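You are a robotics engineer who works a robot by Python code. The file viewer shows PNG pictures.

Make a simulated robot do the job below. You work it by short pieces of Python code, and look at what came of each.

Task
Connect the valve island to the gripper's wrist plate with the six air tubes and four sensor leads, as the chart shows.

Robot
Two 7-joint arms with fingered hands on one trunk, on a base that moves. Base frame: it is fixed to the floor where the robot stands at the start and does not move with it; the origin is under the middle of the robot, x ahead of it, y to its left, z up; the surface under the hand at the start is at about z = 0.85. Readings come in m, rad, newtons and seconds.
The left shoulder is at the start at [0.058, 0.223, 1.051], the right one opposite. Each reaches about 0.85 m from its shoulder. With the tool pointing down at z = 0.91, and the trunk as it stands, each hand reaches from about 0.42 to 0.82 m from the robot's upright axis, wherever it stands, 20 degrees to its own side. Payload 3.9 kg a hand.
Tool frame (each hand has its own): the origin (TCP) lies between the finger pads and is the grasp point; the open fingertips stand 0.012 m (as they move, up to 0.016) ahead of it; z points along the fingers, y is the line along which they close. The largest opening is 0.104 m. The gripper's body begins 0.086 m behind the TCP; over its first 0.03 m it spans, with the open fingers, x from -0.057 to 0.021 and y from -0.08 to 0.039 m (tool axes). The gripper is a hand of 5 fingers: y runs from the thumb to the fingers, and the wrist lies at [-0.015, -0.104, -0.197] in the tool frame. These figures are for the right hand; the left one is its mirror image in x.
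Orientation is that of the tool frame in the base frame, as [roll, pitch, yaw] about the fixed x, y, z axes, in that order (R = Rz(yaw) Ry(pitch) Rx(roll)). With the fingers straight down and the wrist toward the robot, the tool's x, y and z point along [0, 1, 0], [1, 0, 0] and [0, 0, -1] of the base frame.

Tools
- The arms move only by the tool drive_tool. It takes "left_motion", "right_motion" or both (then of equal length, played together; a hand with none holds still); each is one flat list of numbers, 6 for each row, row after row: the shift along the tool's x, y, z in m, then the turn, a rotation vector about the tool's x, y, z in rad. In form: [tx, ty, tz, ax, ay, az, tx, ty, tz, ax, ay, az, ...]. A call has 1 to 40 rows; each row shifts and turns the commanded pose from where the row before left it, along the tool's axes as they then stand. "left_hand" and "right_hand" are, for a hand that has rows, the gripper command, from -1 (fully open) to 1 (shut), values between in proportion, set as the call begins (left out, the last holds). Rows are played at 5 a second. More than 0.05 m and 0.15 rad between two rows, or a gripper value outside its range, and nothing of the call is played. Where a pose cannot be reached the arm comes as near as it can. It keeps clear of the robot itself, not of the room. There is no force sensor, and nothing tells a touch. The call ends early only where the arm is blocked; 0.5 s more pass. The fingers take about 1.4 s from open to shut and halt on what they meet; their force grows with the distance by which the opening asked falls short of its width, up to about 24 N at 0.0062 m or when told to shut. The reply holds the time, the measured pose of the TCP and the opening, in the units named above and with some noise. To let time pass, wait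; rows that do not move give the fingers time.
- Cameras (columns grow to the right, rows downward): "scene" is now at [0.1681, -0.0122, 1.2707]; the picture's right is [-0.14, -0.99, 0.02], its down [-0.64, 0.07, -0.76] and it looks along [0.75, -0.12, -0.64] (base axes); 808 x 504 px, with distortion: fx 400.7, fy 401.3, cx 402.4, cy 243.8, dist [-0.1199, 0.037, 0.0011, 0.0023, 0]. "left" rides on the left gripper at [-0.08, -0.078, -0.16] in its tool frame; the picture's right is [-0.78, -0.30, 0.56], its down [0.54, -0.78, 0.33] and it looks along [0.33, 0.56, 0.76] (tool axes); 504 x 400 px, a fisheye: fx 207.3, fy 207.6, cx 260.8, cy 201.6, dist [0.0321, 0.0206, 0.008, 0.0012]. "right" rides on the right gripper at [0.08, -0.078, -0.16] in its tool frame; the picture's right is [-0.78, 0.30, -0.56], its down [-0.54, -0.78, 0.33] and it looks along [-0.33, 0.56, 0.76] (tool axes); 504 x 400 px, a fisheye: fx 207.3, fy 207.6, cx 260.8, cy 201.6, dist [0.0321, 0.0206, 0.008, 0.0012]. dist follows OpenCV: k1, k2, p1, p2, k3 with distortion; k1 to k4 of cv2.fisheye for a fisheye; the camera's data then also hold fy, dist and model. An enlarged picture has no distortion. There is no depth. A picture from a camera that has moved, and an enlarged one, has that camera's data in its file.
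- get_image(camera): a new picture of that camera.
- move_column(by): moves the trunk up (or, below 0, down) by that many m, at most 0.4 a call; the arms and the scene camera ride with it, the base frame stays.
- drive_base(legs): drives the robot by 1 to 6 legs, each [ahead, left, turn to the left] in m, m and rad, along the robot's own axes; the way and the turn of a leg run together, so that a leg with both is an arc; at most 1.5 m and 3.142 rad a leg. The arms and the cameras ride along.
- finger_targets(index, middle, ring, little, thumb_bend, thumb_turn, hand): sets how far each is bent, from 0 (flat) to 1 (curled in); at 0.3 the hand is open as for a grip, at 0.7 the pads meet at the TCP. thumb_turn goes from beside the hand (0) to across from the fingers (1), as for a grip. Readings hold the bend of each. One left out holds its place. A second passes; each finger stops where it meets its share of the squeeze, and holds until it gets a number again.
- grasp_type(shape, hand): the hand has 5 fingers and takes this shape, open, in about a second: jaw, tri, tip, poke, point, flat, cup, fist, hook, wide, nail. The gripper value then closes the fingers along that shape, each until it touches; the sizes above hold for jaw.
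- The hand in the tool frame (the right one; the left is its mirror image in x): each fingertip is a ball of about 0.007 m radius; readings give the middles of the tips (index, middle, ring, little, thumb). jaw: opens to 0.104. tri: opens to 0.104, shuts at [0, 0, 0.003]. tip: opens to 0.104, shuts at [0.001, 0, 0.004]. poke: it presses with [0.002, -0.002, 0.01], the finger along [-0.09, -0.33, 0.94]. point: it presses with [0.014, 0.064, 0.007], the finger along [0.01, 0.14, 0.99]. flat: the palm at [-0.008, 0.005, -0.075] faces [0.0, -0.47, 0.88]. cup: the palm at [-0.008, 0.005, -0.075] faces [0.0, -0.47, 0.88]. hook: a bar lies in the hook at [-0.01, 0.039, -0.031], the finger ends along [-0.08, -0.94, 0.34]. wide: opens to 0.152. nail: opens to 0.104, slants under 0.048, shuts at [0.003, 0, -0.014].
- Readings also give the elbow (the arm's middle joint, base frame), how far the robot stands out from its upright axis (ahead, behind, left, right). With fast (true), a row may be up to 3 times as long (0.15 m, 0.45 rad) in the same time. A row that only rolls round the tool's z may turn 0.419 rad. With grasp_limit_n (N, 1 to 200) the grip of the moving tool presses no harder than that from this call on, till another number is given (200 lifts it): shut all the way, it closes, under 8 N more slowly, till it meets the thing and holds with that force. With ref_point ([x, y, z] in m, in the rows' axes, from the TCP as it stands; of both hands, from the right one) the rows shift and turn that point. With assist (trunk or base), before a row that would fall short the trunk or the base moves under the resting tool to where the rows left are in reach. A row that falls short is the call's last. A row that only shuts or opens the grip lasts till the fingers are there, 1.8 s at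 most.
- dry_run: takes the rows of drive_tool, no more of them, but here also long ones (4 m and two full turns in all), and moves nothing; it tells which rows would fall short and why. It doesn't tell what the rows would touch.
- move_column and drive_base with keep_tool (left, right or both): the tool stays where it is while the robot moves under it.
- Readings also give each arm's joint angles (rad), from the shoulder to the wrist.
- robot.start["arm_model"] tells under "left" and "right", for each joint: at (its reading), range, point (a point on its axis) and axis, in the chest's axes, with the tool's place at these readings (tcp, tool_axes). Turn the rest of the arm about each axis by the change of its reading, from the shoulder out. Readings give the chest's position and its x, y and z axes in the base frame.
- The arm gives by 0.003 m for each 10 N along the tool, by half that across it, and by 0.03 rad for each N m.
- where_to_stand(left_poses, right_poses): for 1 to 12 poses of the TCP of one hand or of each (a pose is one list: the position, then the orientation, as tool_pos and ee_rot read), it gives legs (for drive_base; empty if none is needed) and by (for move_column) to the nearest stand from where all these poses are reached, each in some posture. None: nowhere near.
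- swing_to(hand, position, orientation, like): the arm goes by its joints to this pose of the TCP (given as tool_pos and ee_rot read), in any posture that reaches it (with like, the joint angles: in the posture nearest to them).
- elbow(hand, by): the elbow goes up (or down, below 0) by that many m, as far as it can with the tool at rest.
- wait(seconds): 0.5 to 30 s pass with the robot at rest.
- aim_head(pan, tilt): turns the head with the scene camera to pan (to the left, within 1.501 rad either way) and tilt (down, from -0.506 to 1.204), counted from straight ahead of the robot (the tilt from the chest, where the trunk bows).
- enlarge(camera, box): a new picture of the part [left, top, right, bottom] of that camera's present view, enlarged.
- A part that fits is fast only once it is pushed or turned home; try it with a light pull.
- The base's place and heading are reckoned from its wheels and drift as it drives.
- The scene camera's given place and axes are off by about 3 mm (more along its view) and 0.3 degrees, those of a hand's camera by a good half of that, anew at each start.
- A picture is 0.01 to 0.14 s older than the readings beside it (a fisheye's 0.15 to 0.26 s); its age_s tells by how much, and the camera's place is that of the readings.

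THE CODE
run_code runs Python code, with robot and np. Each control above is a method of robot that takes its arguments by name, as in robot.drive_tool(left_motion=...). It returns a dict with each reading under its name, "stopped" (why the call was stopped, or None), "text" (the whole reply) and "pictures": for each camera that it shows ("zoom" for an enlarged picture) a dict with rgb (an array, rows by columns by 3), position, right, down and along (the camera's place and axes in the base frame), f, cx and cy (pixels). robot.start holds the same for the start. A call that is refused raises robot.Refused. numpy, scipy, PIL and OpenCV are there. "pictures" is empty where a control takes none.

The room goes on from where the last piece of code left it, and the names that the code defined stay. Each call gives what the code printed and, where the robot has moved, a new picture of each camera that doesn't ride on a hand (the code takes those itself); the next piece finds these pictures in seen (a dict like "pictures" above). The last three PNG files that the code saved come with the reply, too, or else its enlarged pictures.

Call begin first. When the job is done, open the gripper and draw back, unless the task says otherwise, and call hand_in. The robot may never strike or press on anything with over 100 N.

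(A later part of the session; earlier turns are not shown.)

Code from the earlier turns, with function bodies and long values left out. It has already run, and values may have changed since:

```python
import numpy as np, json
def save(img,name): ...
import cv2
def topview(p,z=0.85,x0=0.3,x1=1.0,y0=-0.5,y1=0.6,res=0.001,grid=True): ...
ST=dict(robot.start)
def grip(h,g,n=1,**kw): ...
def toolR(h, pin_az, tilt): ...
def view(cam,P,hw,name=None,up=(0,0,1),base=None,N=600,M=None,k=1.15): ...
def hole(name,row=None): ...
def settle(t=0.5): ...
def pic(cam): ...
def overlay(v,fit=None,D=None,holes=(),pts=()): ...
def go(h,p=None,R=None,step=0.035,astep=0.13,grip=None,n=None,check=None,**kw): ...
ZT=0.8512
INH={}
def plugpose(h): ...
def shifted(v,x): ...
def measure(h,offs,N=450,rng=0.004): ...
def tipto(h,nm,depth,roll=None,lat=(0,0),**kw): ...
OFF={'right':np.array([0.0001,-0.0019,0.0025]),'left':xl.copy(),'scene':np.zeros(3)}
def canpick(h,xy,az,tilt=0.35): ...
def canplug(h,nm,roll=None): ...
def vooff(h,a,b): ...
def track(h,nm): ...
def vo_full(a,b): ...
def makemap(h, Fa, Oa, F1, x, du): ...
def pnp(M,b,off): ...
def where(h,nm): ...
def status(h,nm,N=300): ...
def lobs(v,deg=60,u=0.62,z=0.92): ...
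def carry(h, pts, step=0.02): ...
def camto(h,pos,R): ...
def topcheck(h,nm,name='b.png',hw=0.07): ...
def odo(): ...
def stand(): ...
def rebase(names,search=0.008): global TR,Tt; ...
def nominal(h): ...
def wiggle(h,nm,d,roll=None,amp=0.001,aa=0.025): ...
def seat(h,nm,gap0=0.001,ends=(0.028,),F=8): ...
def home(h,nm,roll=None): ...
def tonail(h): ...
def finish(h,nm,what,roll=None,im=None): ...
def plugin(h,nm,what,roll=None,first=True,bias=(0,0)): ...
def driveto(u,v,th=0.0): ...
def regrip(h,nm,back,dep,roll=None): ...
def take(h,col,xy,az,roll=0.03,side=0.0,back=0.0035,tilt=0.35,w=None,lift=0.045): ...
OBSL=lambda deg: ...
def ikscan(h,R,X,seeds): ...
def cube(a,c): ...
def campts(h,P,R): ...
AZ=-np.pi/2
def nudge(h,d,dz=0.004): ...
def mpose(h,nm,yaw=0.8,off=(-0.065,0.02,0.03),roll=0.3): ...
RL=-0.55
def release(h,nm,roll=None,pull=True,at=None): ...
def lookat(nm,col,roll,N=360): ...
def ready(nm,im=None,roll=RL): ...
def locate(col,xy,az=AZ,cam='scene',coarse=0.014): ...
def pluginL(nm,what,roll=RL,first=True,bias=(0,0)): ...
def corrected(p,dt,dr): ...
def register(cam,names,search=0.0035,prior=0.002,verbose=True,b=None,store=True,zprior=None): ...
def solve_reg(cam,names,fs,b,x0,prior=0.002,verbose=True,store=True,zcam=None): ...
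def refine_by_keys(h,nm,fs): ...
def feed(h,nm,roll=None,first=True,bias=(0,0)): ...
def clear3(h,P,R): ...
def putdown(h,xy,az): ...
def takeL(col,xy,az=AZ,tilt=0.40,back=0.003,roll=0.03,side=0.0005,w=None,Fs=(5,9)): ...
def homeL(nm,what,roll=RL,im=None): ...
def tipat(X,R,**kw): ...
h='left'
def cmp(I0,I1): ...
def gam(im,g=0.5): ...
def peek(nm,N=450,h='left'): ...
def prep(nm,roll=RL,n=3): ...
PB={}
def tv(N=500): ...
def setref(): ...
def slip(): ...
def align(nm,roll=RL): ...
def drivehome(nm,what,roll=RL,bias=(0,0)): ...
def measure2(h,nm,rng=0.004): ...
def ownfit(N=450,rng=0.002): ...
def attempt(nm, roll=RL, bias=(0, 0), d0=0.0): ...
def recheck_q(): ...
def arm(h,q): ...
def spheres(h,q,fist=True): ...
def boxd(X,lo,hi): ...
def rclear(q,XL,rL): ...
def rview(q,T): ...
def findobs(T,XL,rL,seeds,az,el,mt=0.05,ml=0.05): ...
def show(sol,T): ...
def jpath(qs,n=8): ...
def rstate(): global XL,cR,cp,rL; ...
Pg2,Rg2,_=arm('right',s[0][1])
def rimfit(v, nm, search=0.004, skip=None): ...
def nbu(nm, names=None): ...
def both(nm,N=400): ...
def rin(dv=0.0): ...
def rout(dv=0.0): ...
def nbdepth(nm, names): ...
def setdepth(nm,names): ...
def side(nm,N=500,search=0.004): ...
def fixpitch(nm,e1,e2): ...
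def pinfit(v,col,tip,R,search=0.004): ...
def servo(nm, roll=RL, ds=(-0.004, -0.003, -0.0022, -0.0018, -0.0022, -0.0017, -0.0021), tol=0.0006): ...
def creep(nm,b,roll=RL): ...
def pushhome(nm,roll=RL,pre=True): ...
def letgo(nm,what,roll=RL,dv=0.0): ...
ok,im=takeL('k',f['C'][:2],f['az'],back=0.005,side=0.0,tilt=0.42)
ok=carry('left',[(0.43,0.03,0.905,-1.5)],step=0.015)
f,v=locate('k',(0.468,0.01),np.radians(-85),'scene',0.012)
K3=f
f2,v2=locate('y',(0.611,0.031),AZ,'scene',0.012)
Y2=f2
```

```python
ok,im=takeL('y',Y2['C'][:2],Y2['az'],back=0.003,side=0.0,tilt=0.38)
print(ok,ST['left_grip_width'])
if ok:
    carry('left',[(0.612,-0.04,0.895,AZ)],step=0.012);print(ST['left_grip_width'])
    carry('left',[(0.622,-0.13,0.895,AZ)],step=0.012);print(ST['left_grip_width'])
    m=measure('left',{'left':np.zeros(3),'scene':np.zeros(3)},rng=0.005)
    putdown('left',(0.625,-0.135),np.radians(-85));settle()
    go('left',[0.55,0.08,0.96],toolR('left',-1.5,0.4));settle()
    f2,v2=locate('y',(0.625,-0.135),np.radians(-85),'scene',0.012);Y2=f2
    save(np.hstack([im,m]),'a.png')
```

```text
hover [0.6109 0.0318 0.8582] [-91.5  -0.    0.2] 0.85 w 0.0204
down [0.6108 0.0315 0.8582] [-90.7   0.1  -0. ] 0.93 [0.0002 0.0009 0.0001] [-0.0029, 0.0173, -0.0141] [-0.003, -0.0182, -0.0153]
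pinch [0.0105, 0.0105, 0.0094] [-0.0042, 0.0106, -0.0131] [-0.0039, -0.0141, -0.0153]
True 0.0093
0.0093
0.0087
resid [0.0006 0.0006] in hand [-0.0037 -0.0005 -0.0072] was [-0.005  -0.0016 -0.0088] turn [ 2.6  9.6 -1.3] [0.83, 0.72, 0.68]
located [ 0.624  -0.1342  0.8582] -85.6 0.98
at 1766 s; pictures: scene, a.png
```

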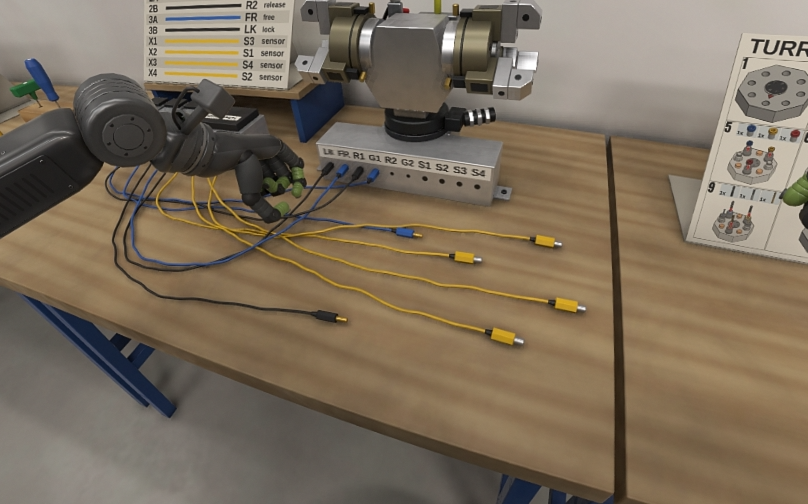

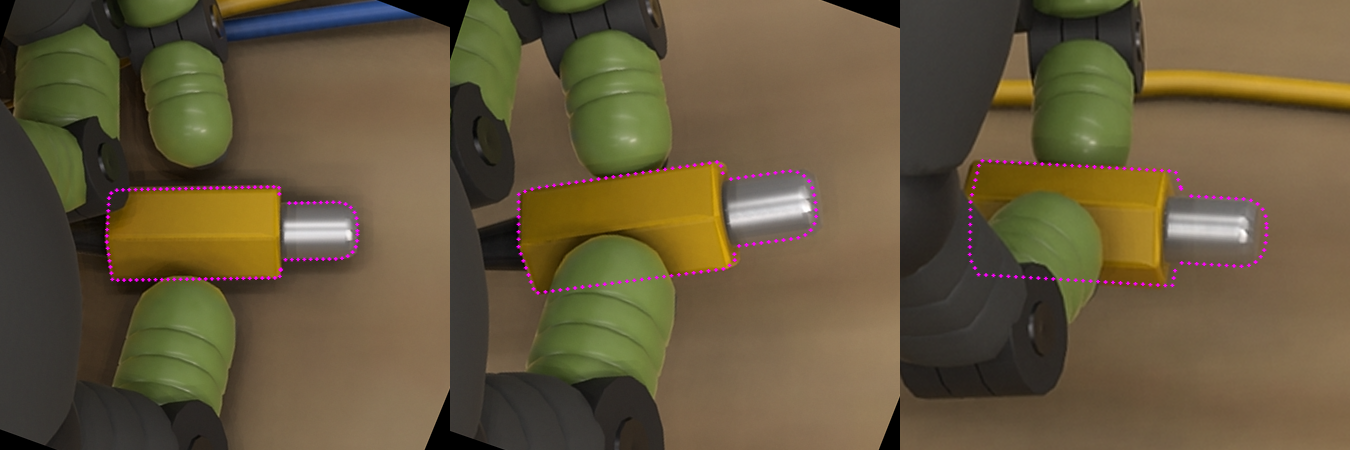

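```python
def rlook(nm):
    dv=hole(nm)[1]-hole('G1')[1];dz=-np.clip((INH['left'][1][2,0]-0.18)*0.17,0,0.035)
    go('right',Pg2+[0,dv,dz],Rg2,step=0.012);settle();return dv
def stage(nm,nbs,roll=RL):
    # line up, bring the right camera in, correct the pitch
    h='left';dv=hole(nm)[1]-hole('G1')[1]
    tipto(h,nm,-0.058,roll,lat=(0,0.025),step=0.02,astep=0.1);tipto(h,nm,-0.057,roll,step=0.012,free=False)
    if not rin(dv): return False
    rlook(nm);OFF['right']=np.zeros(3);PB['dl']=(0,0)
    return look2(nm,nbs,roll)
def look2(nm,nbs,roll=RL):
    if not align(nm,roll): return False
    i2=setdepth(nm,nbs);e1,e2,im=side(nm,search=0.0055);print('w',ST['left_grip_width']);PB['e']=(e1,e2)
    save(np.hstack([im,cv2.resize(PB['im0'],(500,500)),cv2.resize(i2[:,-280:],(500,500))]),'b.png');return PB['q']>0.55
nm='R2'
ok,im=takeL('k',K3['C'][:2],K3['az'],back=0.005,side=0.0,tilt=0.42)
print(ok,ST['left_grip_width'])
if ok and carry('left',[(0.54,0.0,0.92,-1.1),(0.62,0.0,0.92,-0.8)],step=0.015):
    ready(nm,im,RL)
    if canplug(h,nm,RL).startswith('every'): print(stage(nm,['R1','G1']))
```

```text
hover [0.4693 0.0096 0.8572] [-83.1   0.   -0.2] 0.79 w 0.0194
down [0.47   0.0097 0.8572] [-83.  -0.  -0.] 0.82 [ 0.0006 -0.0005  0.0004] [-0.0024, 0.017, -0.0137] [-0.0024, -0.017, -0.0149]
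pinch [0.0076, 0.0076, 0.0068] [-0.0024, 0.0102, -0.0134] [-0.0034, -0.0132, -0.0144]
True 0.0068
{'hub': 118, 'flange': 177, 'jaw': 108, 'gland': 176, 'plate': 183} every row is in reach
reg left [-2.5  0.9 -1.4] change [-0.9 -1.9  0.1] turn [-2.4 -0.   0.6] 5 of 5 mrad 0.17 
reg scene [ 0.  -0.1 -1.6] change [ 0.1 -0.  -0. ] turn [ 0.  0. -0.] 6 of 6 mrad 0.06 
offs {'left': array([-2.5,  1. , -1.4]), 'scene': array([ 0. , -0.1, -1.6])}
resid [0.0002 0.0002] in hand [-0.0051 -0.0015 -0.008 ] was [-0.005  -0.0016 -0.0088] turn [ 1.5  8.4 -1.3] [0.83, 0.64, 0.73]
every row is in reach
[({'hub': 74, 'flange': 102, 'jaw': 23, 'gland': 38, 'plate': 45}, array([-0.155, -0.121])), ({'hub': 71, 'flange': 98, 'jaw': 19, 'gland': 28, 'plate': 45}, array([-0.155, -0.121]))]
[ 1.69  0.14 -1.61  2.15 -2.66  0.8   1.17] elbow [ 0.445 -0.487  1.032] {'table': 41, 'body': 59, 'left': 36} chest 1.0563
reg left [-2.4  1.3 -0.4] change [0.2 0.4 1. ] turn [-2.6 -0.  -3.2] 5 of 5 mrad 0.15 
recheck tip mm [0.3 0.2 0.2] axis deg [-0.   0.6  0.9] 0.79 w 0.0064
reg left [-2.1  0.3  0.2] change [ 0.2 -1.   0.6] turn [-2.9 -0.  -5.5] 5 of 5 mrad 0.2 
recheck tip mm [ 0.1  0.  -0. ] axis deg [-0.  -0.1 -0.1] 0.8 w 0.0064
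recheck tip mm [ 0.1  0.  -0. ] axis deg [-0.   0.1  0.1] 0.8 w 0.0064
vo [-0.   1.  -1.9  0.7  1.9 -4.7] 216 sd [0.2 0.1] edge 0.8 (0.03)
  rears (back, right, score) [[-0.2, 0.0, 0.45], [-0.2, -0.6, 0.91]]
  left says [-6.5  0.8 -1.5] right says [-6.5 -2.1  0.1] rim 0.74 pin 0.97
w 0.0064
True
at 1804 s; pictures: scene, a.png, b.png
```

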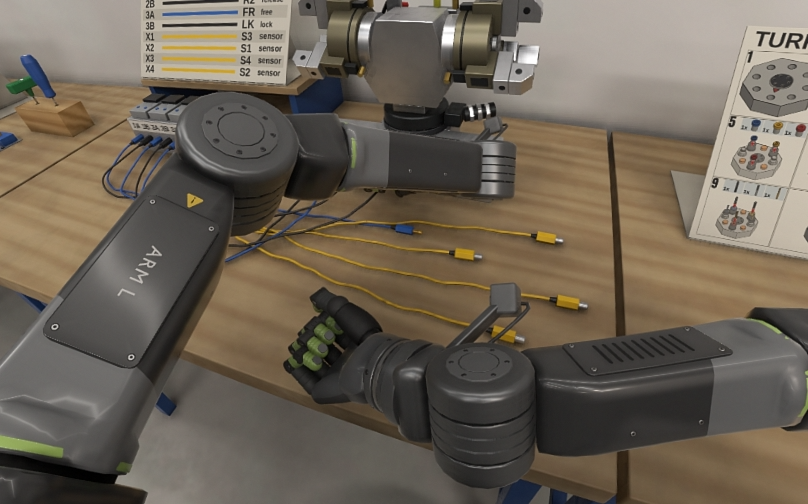

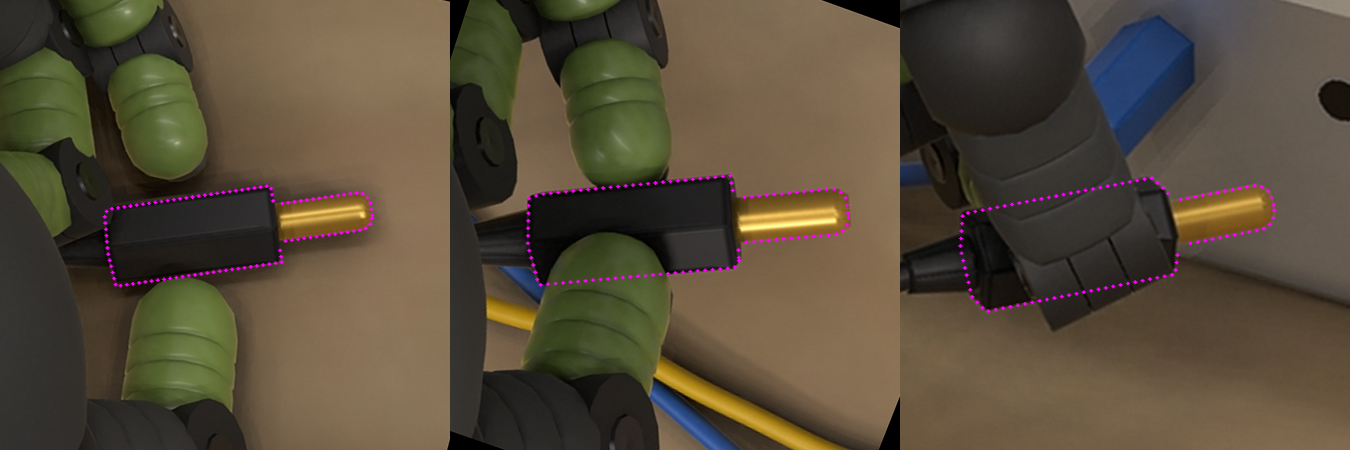

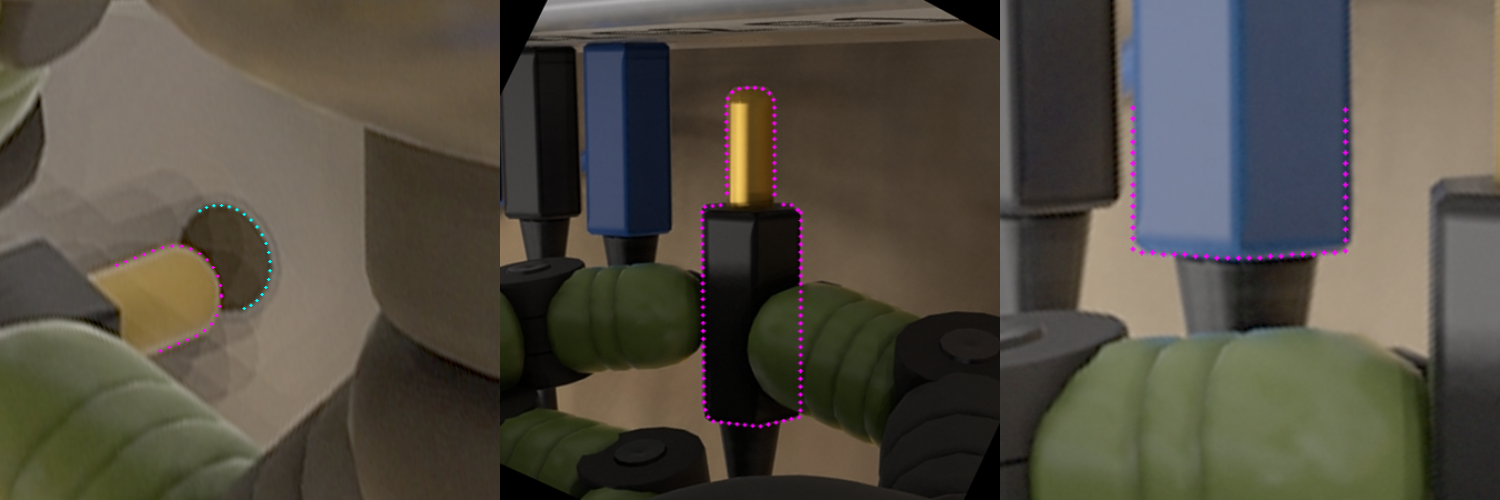

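```python
def bodycheck(nm):
    h='left';err,o,n=where(h,nm);pp=plugpose(h);off=OFF[h]+o+[PB.get('du',0),0,0]
    vl=shifted(view(h,pp['C']+pp['R'][:,0]*0.004,0.028,N=600,up=(1,0,0)),off)
    vr=shifted(view('right',pp['C']+off+pp['R'][:,0]*0.004-OFF['right'],0.028,N=600),OFF['right'])
    out=[]
    for v in(vl,vr):
        w=dict(v);w['rgb']=gam(v['rgb'],0.45);out.append(overlay(w,dict(pp,F=pp['F']+off)))
    return vl,vr,np.hstack(out)
vl,vr,im=bodycheck(nm);save(im,'a.png')
```

```text
at 1804 s; pictures: a.png
```

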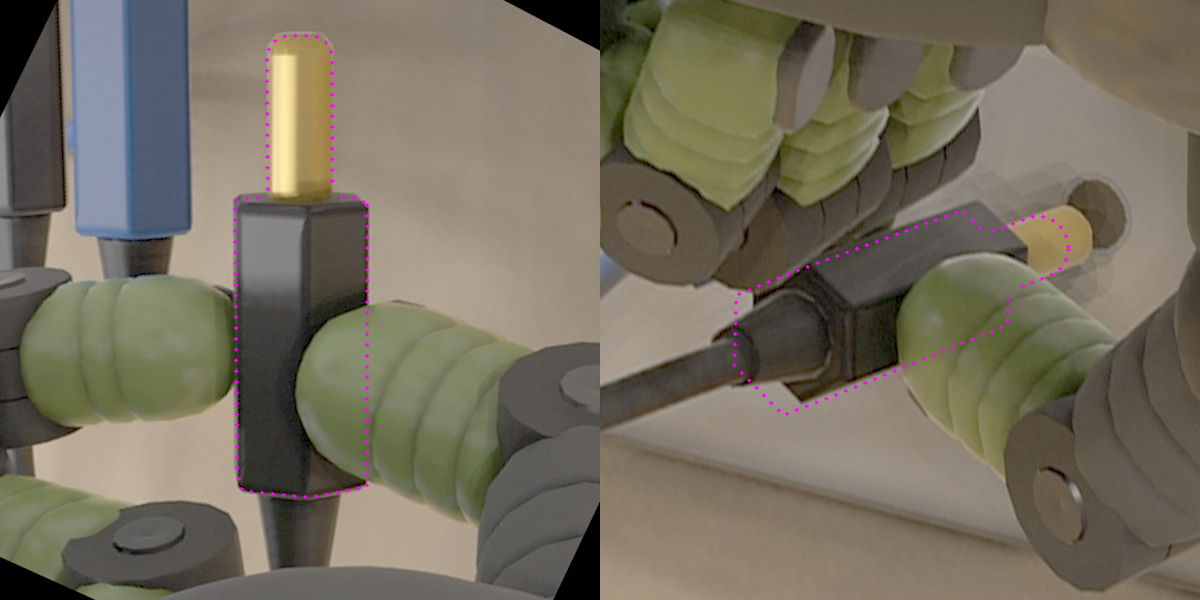

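```python
e1,e2=PB['e'];PB['dl']=(e2-e1)[1:]
b,im=servo(nm);print(b);save(im,'b.png')
if b is not None: print(creep(nm,b))
```

```text
left says [-6.5  0.9 -1.5] right says [-6.5 -2.1  0.1] rim 0.74 pin 0.98
  left says [-4.6  4.  -2.1] right says [-4.6  1.2 -0.6] rim 0.75 pin 0.96
  left says [-4.2  2.6 -1.8] right says [-4.2  0.4 -0.1] rim 0.75 pin 0.97
  left says [-2.6  2.9 -2.2] right says [-2.6 -0.1 -0.8] rim 0.77 pin 0.97
  left says [-2.8  3.1 -0.7] right says [-2.8 -0.1  0.9] rim 0.78 pin 0.99
  left says [-2.   2.3 -1.3] right says [-2.  -0.6  0.2] rim 0.77 pin 0.99
  left says [-1.8  4.  -1.4] right says [-1.8  0.8  0.1] rim 0.77 pin 0.98
[ 0.0031 -0.0016]
  left says [-0.2  2.4 -2.2] right says [-0.2  0.3 -0.5] rim 0.79 pin 1.00
  cmd 0.0 hand [-0.2  2.4 -2.2] slip 0.0 left 0.0 q 1.00 w 0.0064
  cmd 1.8 hand [ 2.2  2.2 -1.9] slip 0.1 left -0.1 q 0.99 w 0.0064
  cmd 3.5 hand [ 3.1  2.6 -2.6] slip 0.2 left -0.4 q 0.99 w 0.0064
  cmd 5.5 hand [ 4.5  2.8 -2.1] slip 0.4 left 0.0 q 0.99 w 0.0063
  cmd 8.0 hand [ 5.7  3.2 -2.5] slip 1.4 left 0.0 q 0.99 w 0.0065
  cmd 10.5 hand [ 8.7  3.2 -2.3] slip 1.9 left 0.1 q 0.99 w 0.0065
False
at 1818 s; pictures: scene, b.png, a.png
```

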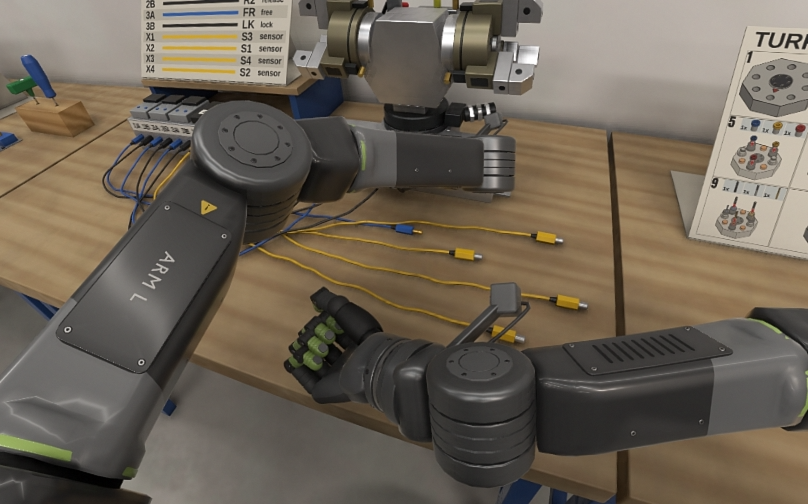

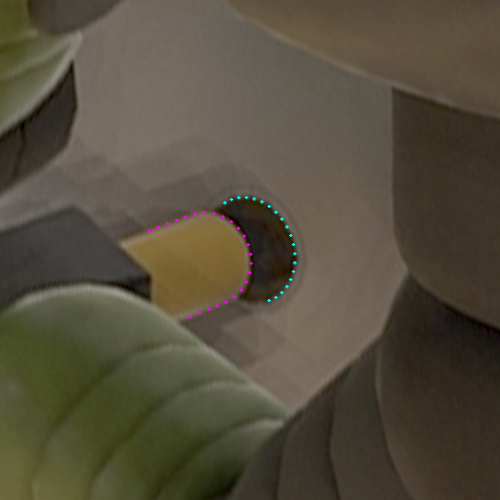

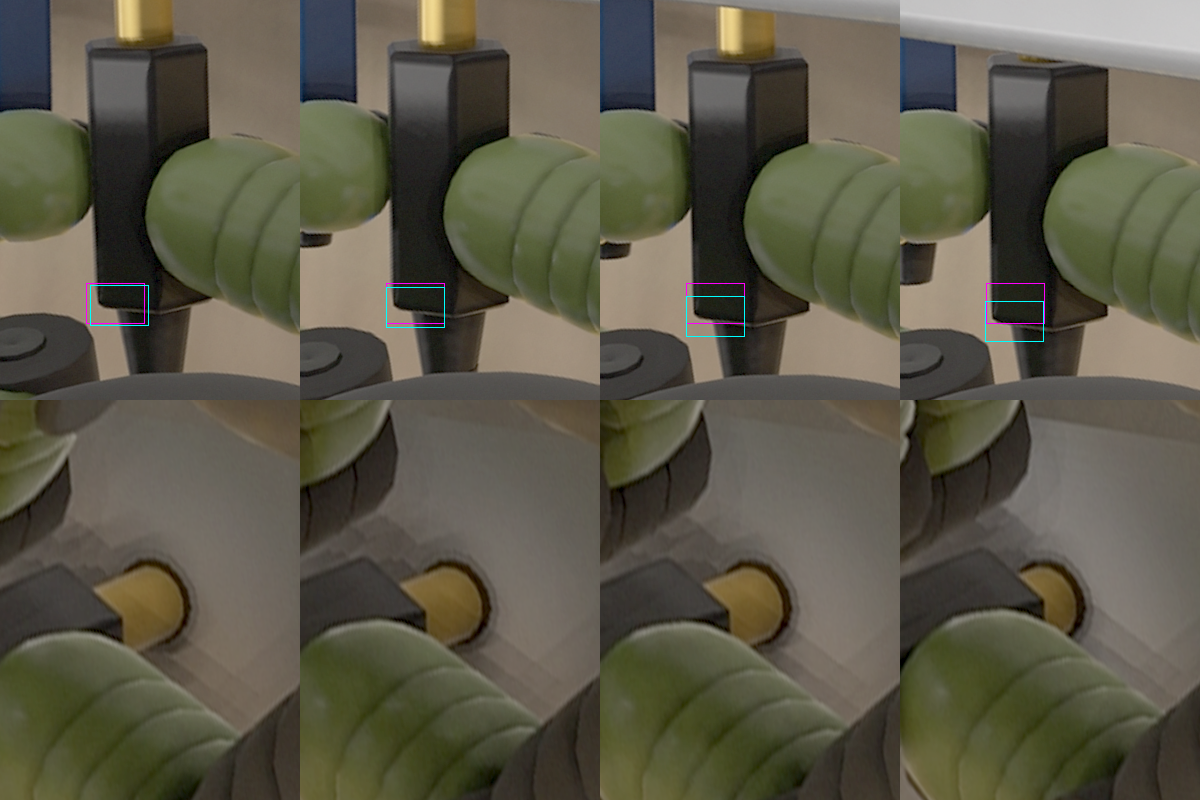

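```python
grip(h,1.0,2,grasp_limit_n=18,free=False)
tipto(h,nm,0.013-PB['du'],RL,lat=PB['lat'],step=0.0015,free=False);settle();both(nm)
dep=pushhome(nm,pre=False);print(dep)
```

```text
hand [10.9  3.5 -2.9] slip 2.8 left -0.7 q 0.99 depth 8.1 w 0.0059 lag 2.3 clear 26
  hand [12.2  2.3 -2.1] slip 2.9 left -0.6 q 0.99 depth 9.3 w 0.0055 lag 4.0 clear 25
  hand [16.7  2.9 -2.1] slip 3.2 left -0.3 q 0.99 depth 13.5 w 0.0054 lag 2.5 clear 23
  hand [17.4  2.4 -2.1] slip 3.3 left -0.3 q 0.99 depth 14.1 w 0.0054 lag 3.8 clear 23
0.013913424768467793
at 1825 s; pictures: scene, a.png
```

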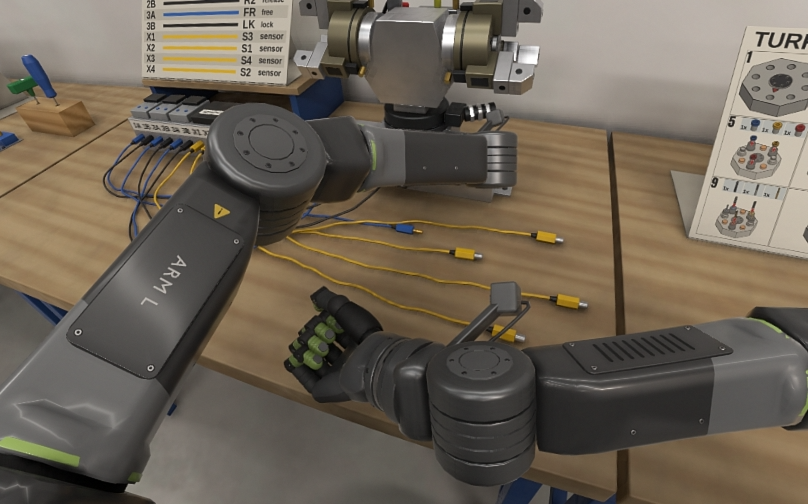

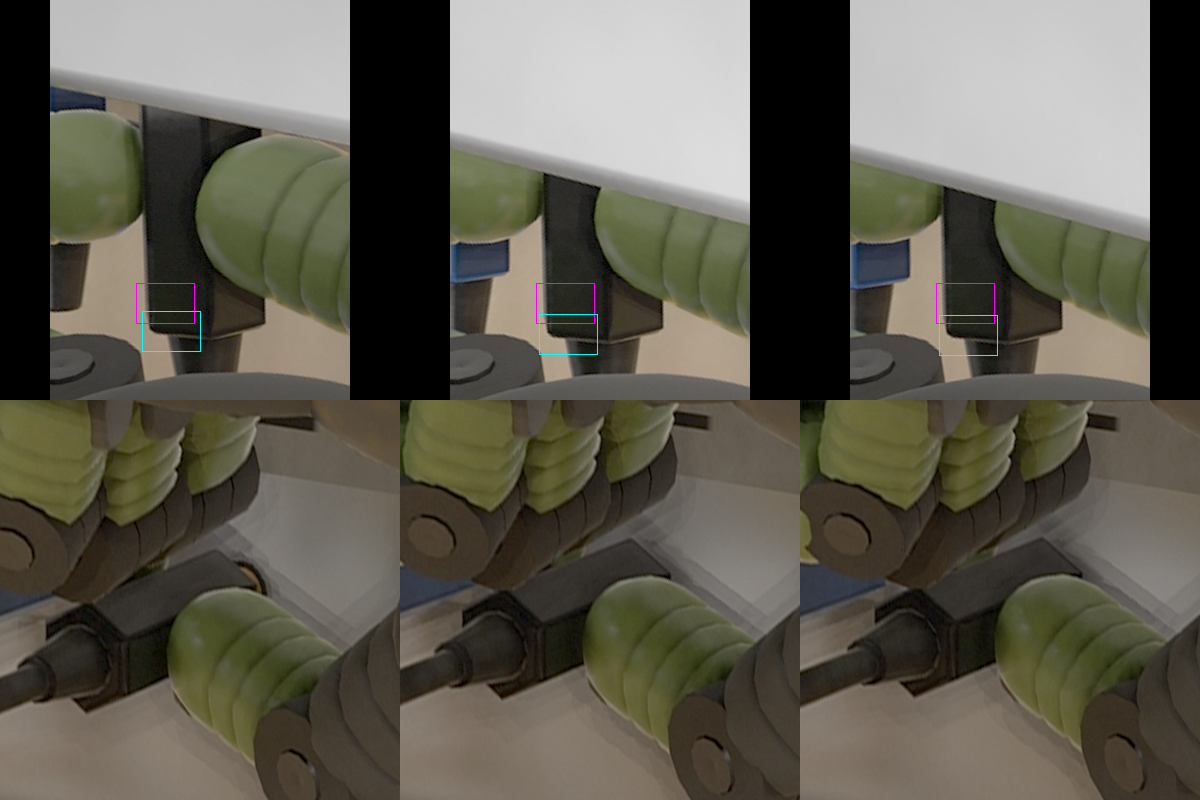

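```python
tipto(h,nm,0.0232-PB['du'],RL,lat=PB['lat'],step=0.002,free=False);settle();both(nm)
letgo(nm,'k3',RL,hole(nm)[1]-hole('G1')[1])
```

```text
!! off left [-0.007  -0.0018 -0.0001] [-0.0047  0.0013  0.0019]
  hand [18.1  2.9 -2. ] slip 3.6 left -0.1 q 0.98 depth 14.4 w 0.0055 lag 5.3 clear 22
[ 1.99  1.24 -1.38  1.92 -0.68  1.09 -0.37] elbow [ 0.236 -0.766  1.089] {} chest 1.0604
at 1846 s; pictures: scene, a.png
```

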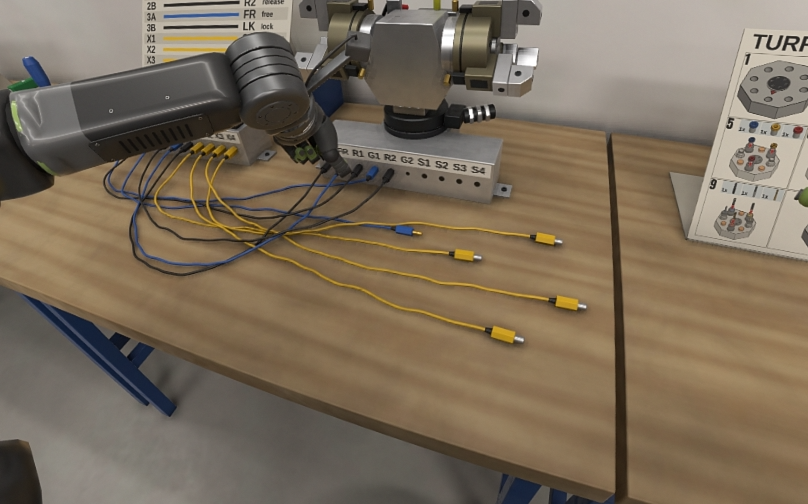

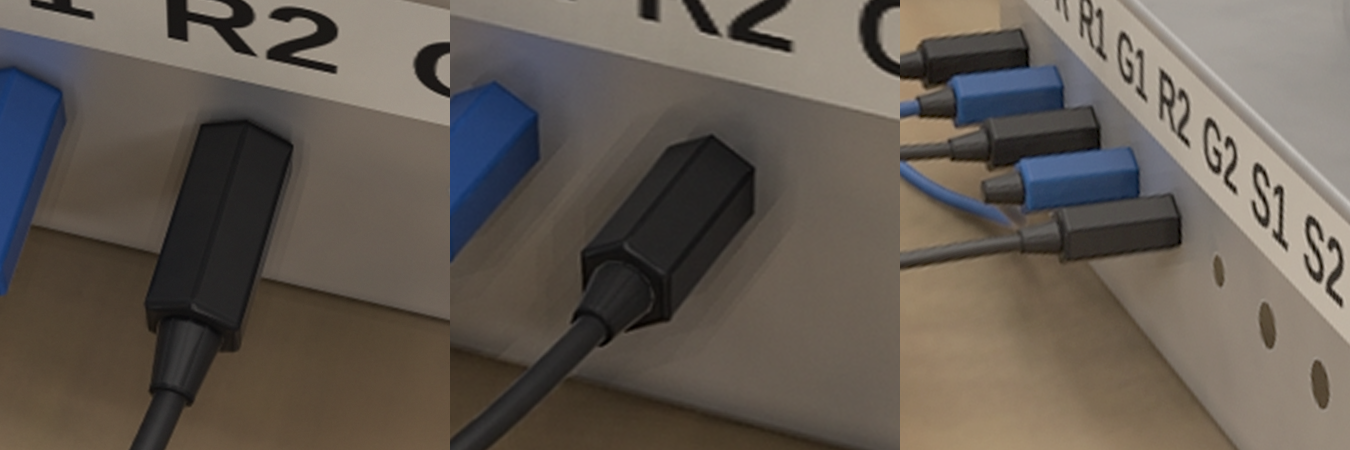

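```python
nm='G2'
go('left',[0.55,0.13,0.98],toolR('left',-1.4,0.35))
driveto(0.058,-0.268);rebase(['G2','S1','S2','S3','S4'])
f,v=locate('b',(0.652,-0.033),AZ,'scene',0.012)
ok,im=takeL('b',f['C'][:2],f['az'],back=0.005,side=0.0,tilt=0.42)
print(ok,ST['left_grip_width']);save(im,'a.png')
if ok and carry('left',[(0.635,-0.075,0.905,-1.5),(0.63,-0.05,0.915,-0.9)],step=0.012):
    print(ST['left_grip_width']);ready(nm,im,RL)
```

```text
stand [ 0.0564 -0.2678 -0.0025] fix [ 3.6  0.4 -0. ] 0.0044
rebase [-0.   0.1 -0.6] ['G2', 'S1', 'S2', 'S3', 'S4'] rms 0.02 stand [ 0.0563 -0.2673 -0.003 ]
rebase [-0.  0.  0.] ['G2', 'S1', 'S2', 'S3', 'S4'] rms 0.02 stand [ 0.0563 -0.2673 -0.003 ]
located [ 0.6524 -0.033   0.8572] -90.2 0.98
hover [ 0.6526 -0.0357  0.8572] [-89.   -0.    0.2] 0.84 w 0.0185
down [ 0.6527 -0.0349  0.8572] [-88.6  -0.   -0.1] 0.96 [-0.0007  0.0005  0.0022] [-0.002, 0.0171, -0.0135] [-0.0032, -0.0163, -0.0146]
pinch [0.0126, 0.0124, 0.01] [-0.0037, 0.0117, -0.0143] [-0.0032, -0.0098, -0.0164]
True 0.0098
0.0098
{'hub': 118, 'flange': 182, 'jaw': 103, 'gland': 173, 'plate': 183} every row is in reach
reg left [-1.5  1.8 -0.2] change [0.3 0.5 1.6] turn [ 0.7  0.  -5.1] 5 of 5 mrad 0.08 
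reg scene [ 0.1 -0.1 -1.7] change [ 0.2  0.  -0.1] turn [ 0.  0. -0.] 5 of 5 mrad 0.07 
offs {'left': array([-1.6,  2.2, -0.2]), 'scene': array([ 0.1, -0.1, -1.7])}
resid [0.0002 0.0001] in hand [-0.0064  0.0011 -0.0085] was [-0.005  -0.0016 -0.0088] turn [ 2.5  6.6 -1.6] [0.86, 0.57, 0.71]
every row is in reach
[({'hub': 106, 'flange': 134, 'jaw': 29, 'gland': 49, 'plate': 45}, array([-0.188, -0.154])), ({'hub': 102, 'flange': 129, 'jaw': 24, 'gland': 41, 'plate': 45}, array([-0.188, -0.154]))]
at 1867 s; pictures: scene, a.png
```

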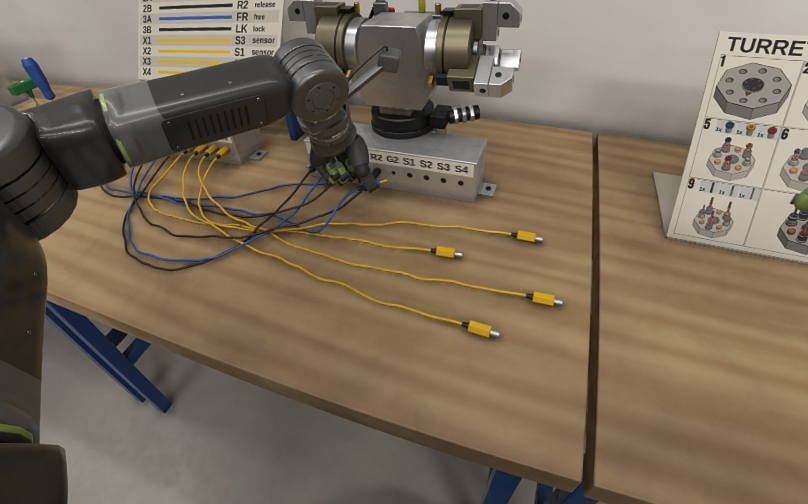

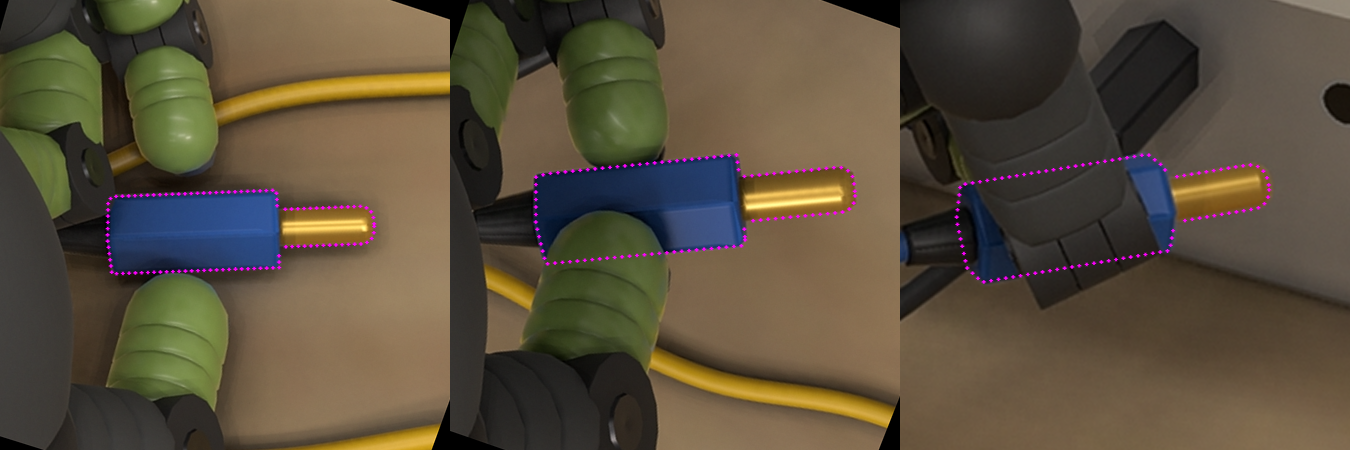

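```python
if stage(nm,['G1','R2']):
    vl,vr,im=bodycheck(nm);save(im,'a.png')
```

```text
[ 1.7   0.15 -1.62  2.14 -2.68  0.78  1.19] elbow [ 0.442 -0.517  1.036] {'table': 41, 'body': 59, 'left': 30} chest 1.0567
reg left [-4.7  0.6 -1.6] change [-3.1 -1.3 -1.4] turn [ 2.7  0.  -3.5] 4 of 5 mrad 0.1 
recheck tip mm [0.4 0.3 0.4] axis deg [-0.   0.6  1. ] 0.83 w 0.0097
reg left [-3.6  0.2 -3. ] change [ 1.  -0.3 -1.5] turn [-0.9 -0.  -3.4] 5 of 5 mrad 0.18 
recheck tip mm [ 0.1 -0.  -0. ] axis deg [-0.  0.  0.] 0.83 w 0.0097
recheck tip mm [0.2 0.  0. ] axis deg [-0.  -0.  -0.1] 0.83 w 0.0097
vo [-0.  -0.7  0.7 -0.1  0.1 -1.5] 206 sd [0.2  0.13] edge 2.0 (0.02)
  rears (back, right, score) [[-1.0, -0.6, 0.94], [-1.2, 0.1, 0.45]]
  left says [-7.3 -0.7 -0.1] right says [-7.3 -3.5  1.7] rim 0.65 pin 0.73
w 0.0097
at 1888 s; pictures: scene, b.png, a.png
```

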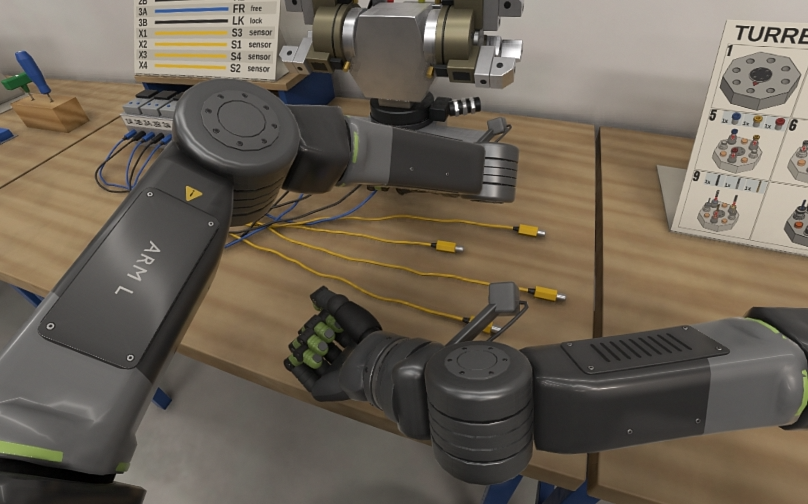

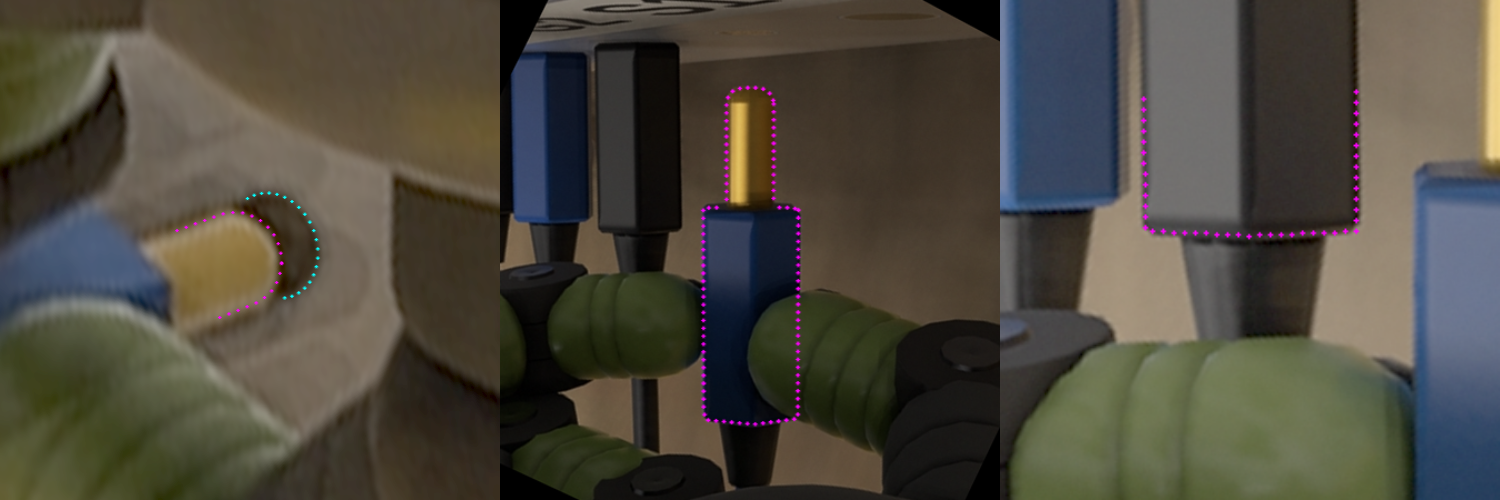

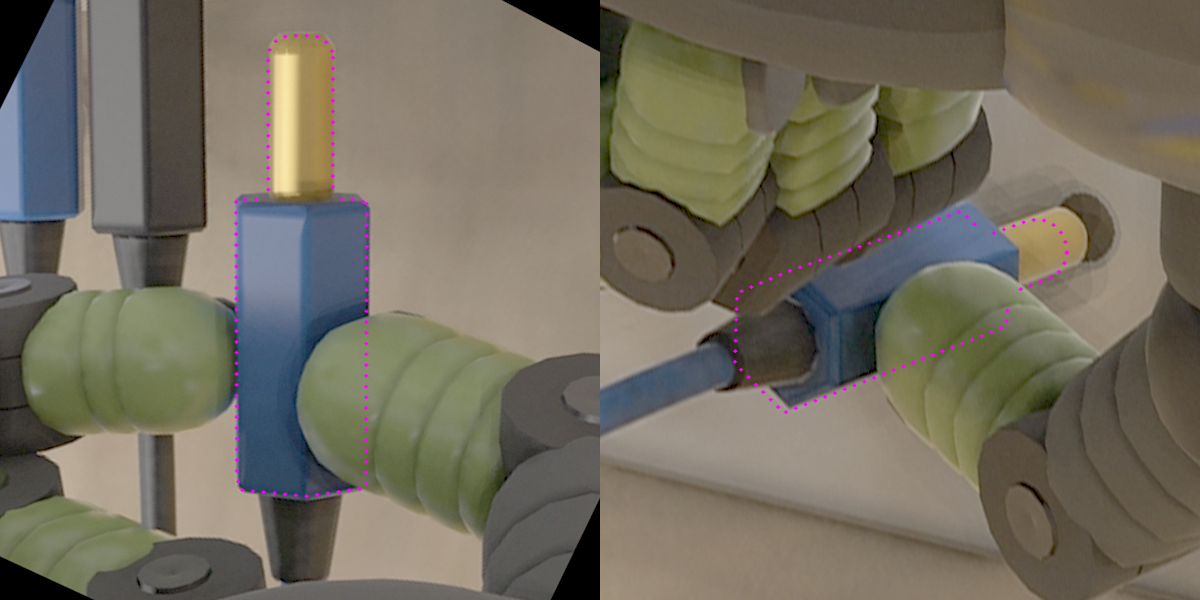

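```python
e1,e2=PB['e'];fixpitch(nm,e1,e1+(e2-e1)*0.5)
tipto(h,nm,-0.012,RL,step=0.004,astep=0.04,free=False);rlook(nm);PB['dl']=(e2-e1)[1:]*0.5
if look2(nm,['G1','R2']):
    e1,e2=PB['e'];PB['dl']=(e2-e1)[1:]
    b,im=servo(nm);print(b);save(im,'b.png')
    if b is not None: print(creep(nm,b))
```

```text
off along the sight line 1.7 mm -> 2.8 deg; tilt now 0.26 {'hub': 100, 'flange': 125, 'jaw': 22, 'gland': 34, 'plate': 44}
reg left [-2.7 -0.5 -2.6] change [ 1.4 -0.9 -0.3] turn [-3.3 -0.  -8.2] 5 of 5 mrad 0.22 
recheck tip mm [ 0.1 -0.  -0.1] axis deg [-0.  -0.1 -0.1] 0.83 w 0.0097
reg left [-2.4 -1.1 -2.9] change [ 0.3 -0.6 -0.3] turn [ -3.3  -0.  -10.8] 5 of 5 mrad 0.21 
recheck tip mm [ 0.1  0.  -0. ] axis deg [-0.   0.1  0.1] 0.83 w 0.0097
recheck tip mm [0.5 0.7 1. ] axis deg [-0.   0.8  1.3] 0.83 w 0.0095
vo [-0.   0.8 -0.5  0.4 -4.2  2.4] 206 sd [0.21 0.12] edge -0.8 (0.02)
  rears (back, right, score) [[-1.6, -0.5, 0.94], [-1.9, 0.1, 0.48]]
  left says [-8.1  2.2  0.1] right says [-8.1  0.7  0.8] rim 0.74 pin 0.92
w 0.0095
  left says [-8.1  2.2  0.1] right says [-8.1  0.7  0.8] rim 0.74 pin 0.91
  left says [-3.   1.9 -0.1] right says [-3.   0.2  0.7] rim 0.77 pin 0.97
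  left says [-3.   2.9 -0.2] right says [-3.   1.3 -0. ] rim 0.76 pin 0.96
  left says [-1.7  2.1 -0.1] right says [-1.7  0.4  0.1] rim 0.76 pin 0.96
[ 0.0017 -0.0004]
  left says [1.6 1.6 0.4] right says [1.6 0.3 0.1] rim 0.64 pin 1.00
  cmd 0.0 hand [1.6 1.6 0.4] slip 0.0 left 0.0 q 1.00 w 0.0088
  cmd 1.8 hand [2.9 2.  1. ] slip 0.3 left 0.7 q 0.98 w 0.0093
  cmd 3.5 hand [5.1 2.8 0.9] slip 0.8 left 0.9 q 0.98 w 0.0083
  cmd 5.5 hand [6.4 2.5 0.9] slip 1.5 left 0.9 q 0.98 w 0.0082
  cmd 8.0 hand [9.7 2.  0.9] slip 2.4 left -0.1 q 0.99 w 0.0082
False
at 1905 s; pictures: scene, b.png, a.png
```

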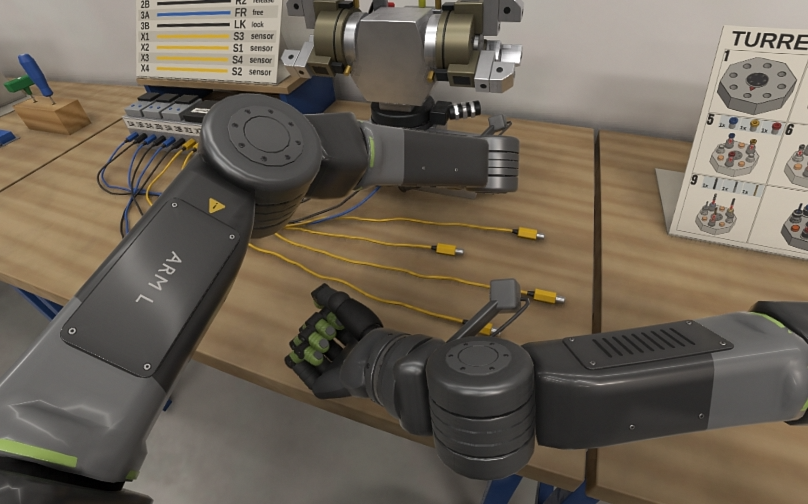

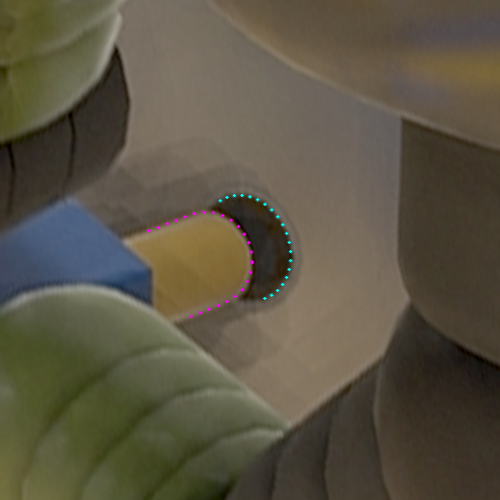

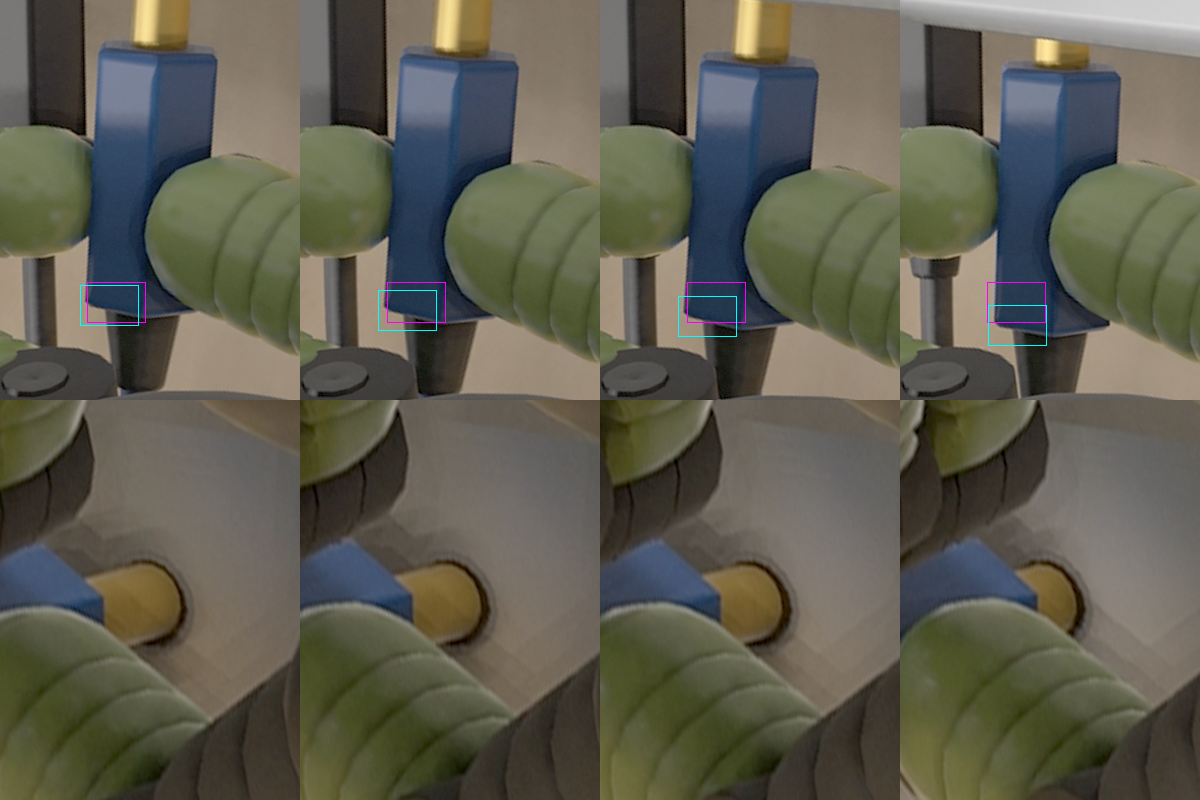

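```python
grip(h,1.0,2,grasp_limit_n=18,free=False)
tipto(h,nm,0.012-PB['du'],RL,lat=PB['lat'],step=0.0015,free=False);settle();both(nm)
dep=pushhome(nm,pre=False);print(dep,PB['du'])
```

```text
hand [14.1  2.5  0.4] slip 2.7 left 0.1 q 0.98 depth 11.4 w 0.008 lag -0.4 clear 27
  hand [15.   3.5 -0. ] slip 3.5 left 0.4 q 0.93 depth 11.5 w 0.0077 lag 2.6 clear 27
  hand [18.8  2.   0. ] slip 5.0 left -0.2 q 0.80 depth 13.8 w 0.0079 lag 1.9 clear 25
  hand [21.7  2.2 -0. ] slip 4.9 left -0.2 q 0.82 depth 16.8 w 0.0076 lag 1.0 clear 24
  hand [22.4  1.9 -0.1] slip 4.8 left -0.1 q 0.82 depth 17.6 w 0.0078 lag 1.8 clear 23
  hand [22.9  2.  -0.7] slip 5.0 left -0.3 q 0.82 depth 17.9 w 0.0081 lag 2.8 clear 24
0.016248630983893644 -0.0016624557687147869
at 1914 s; pictures: scene, a.png
```

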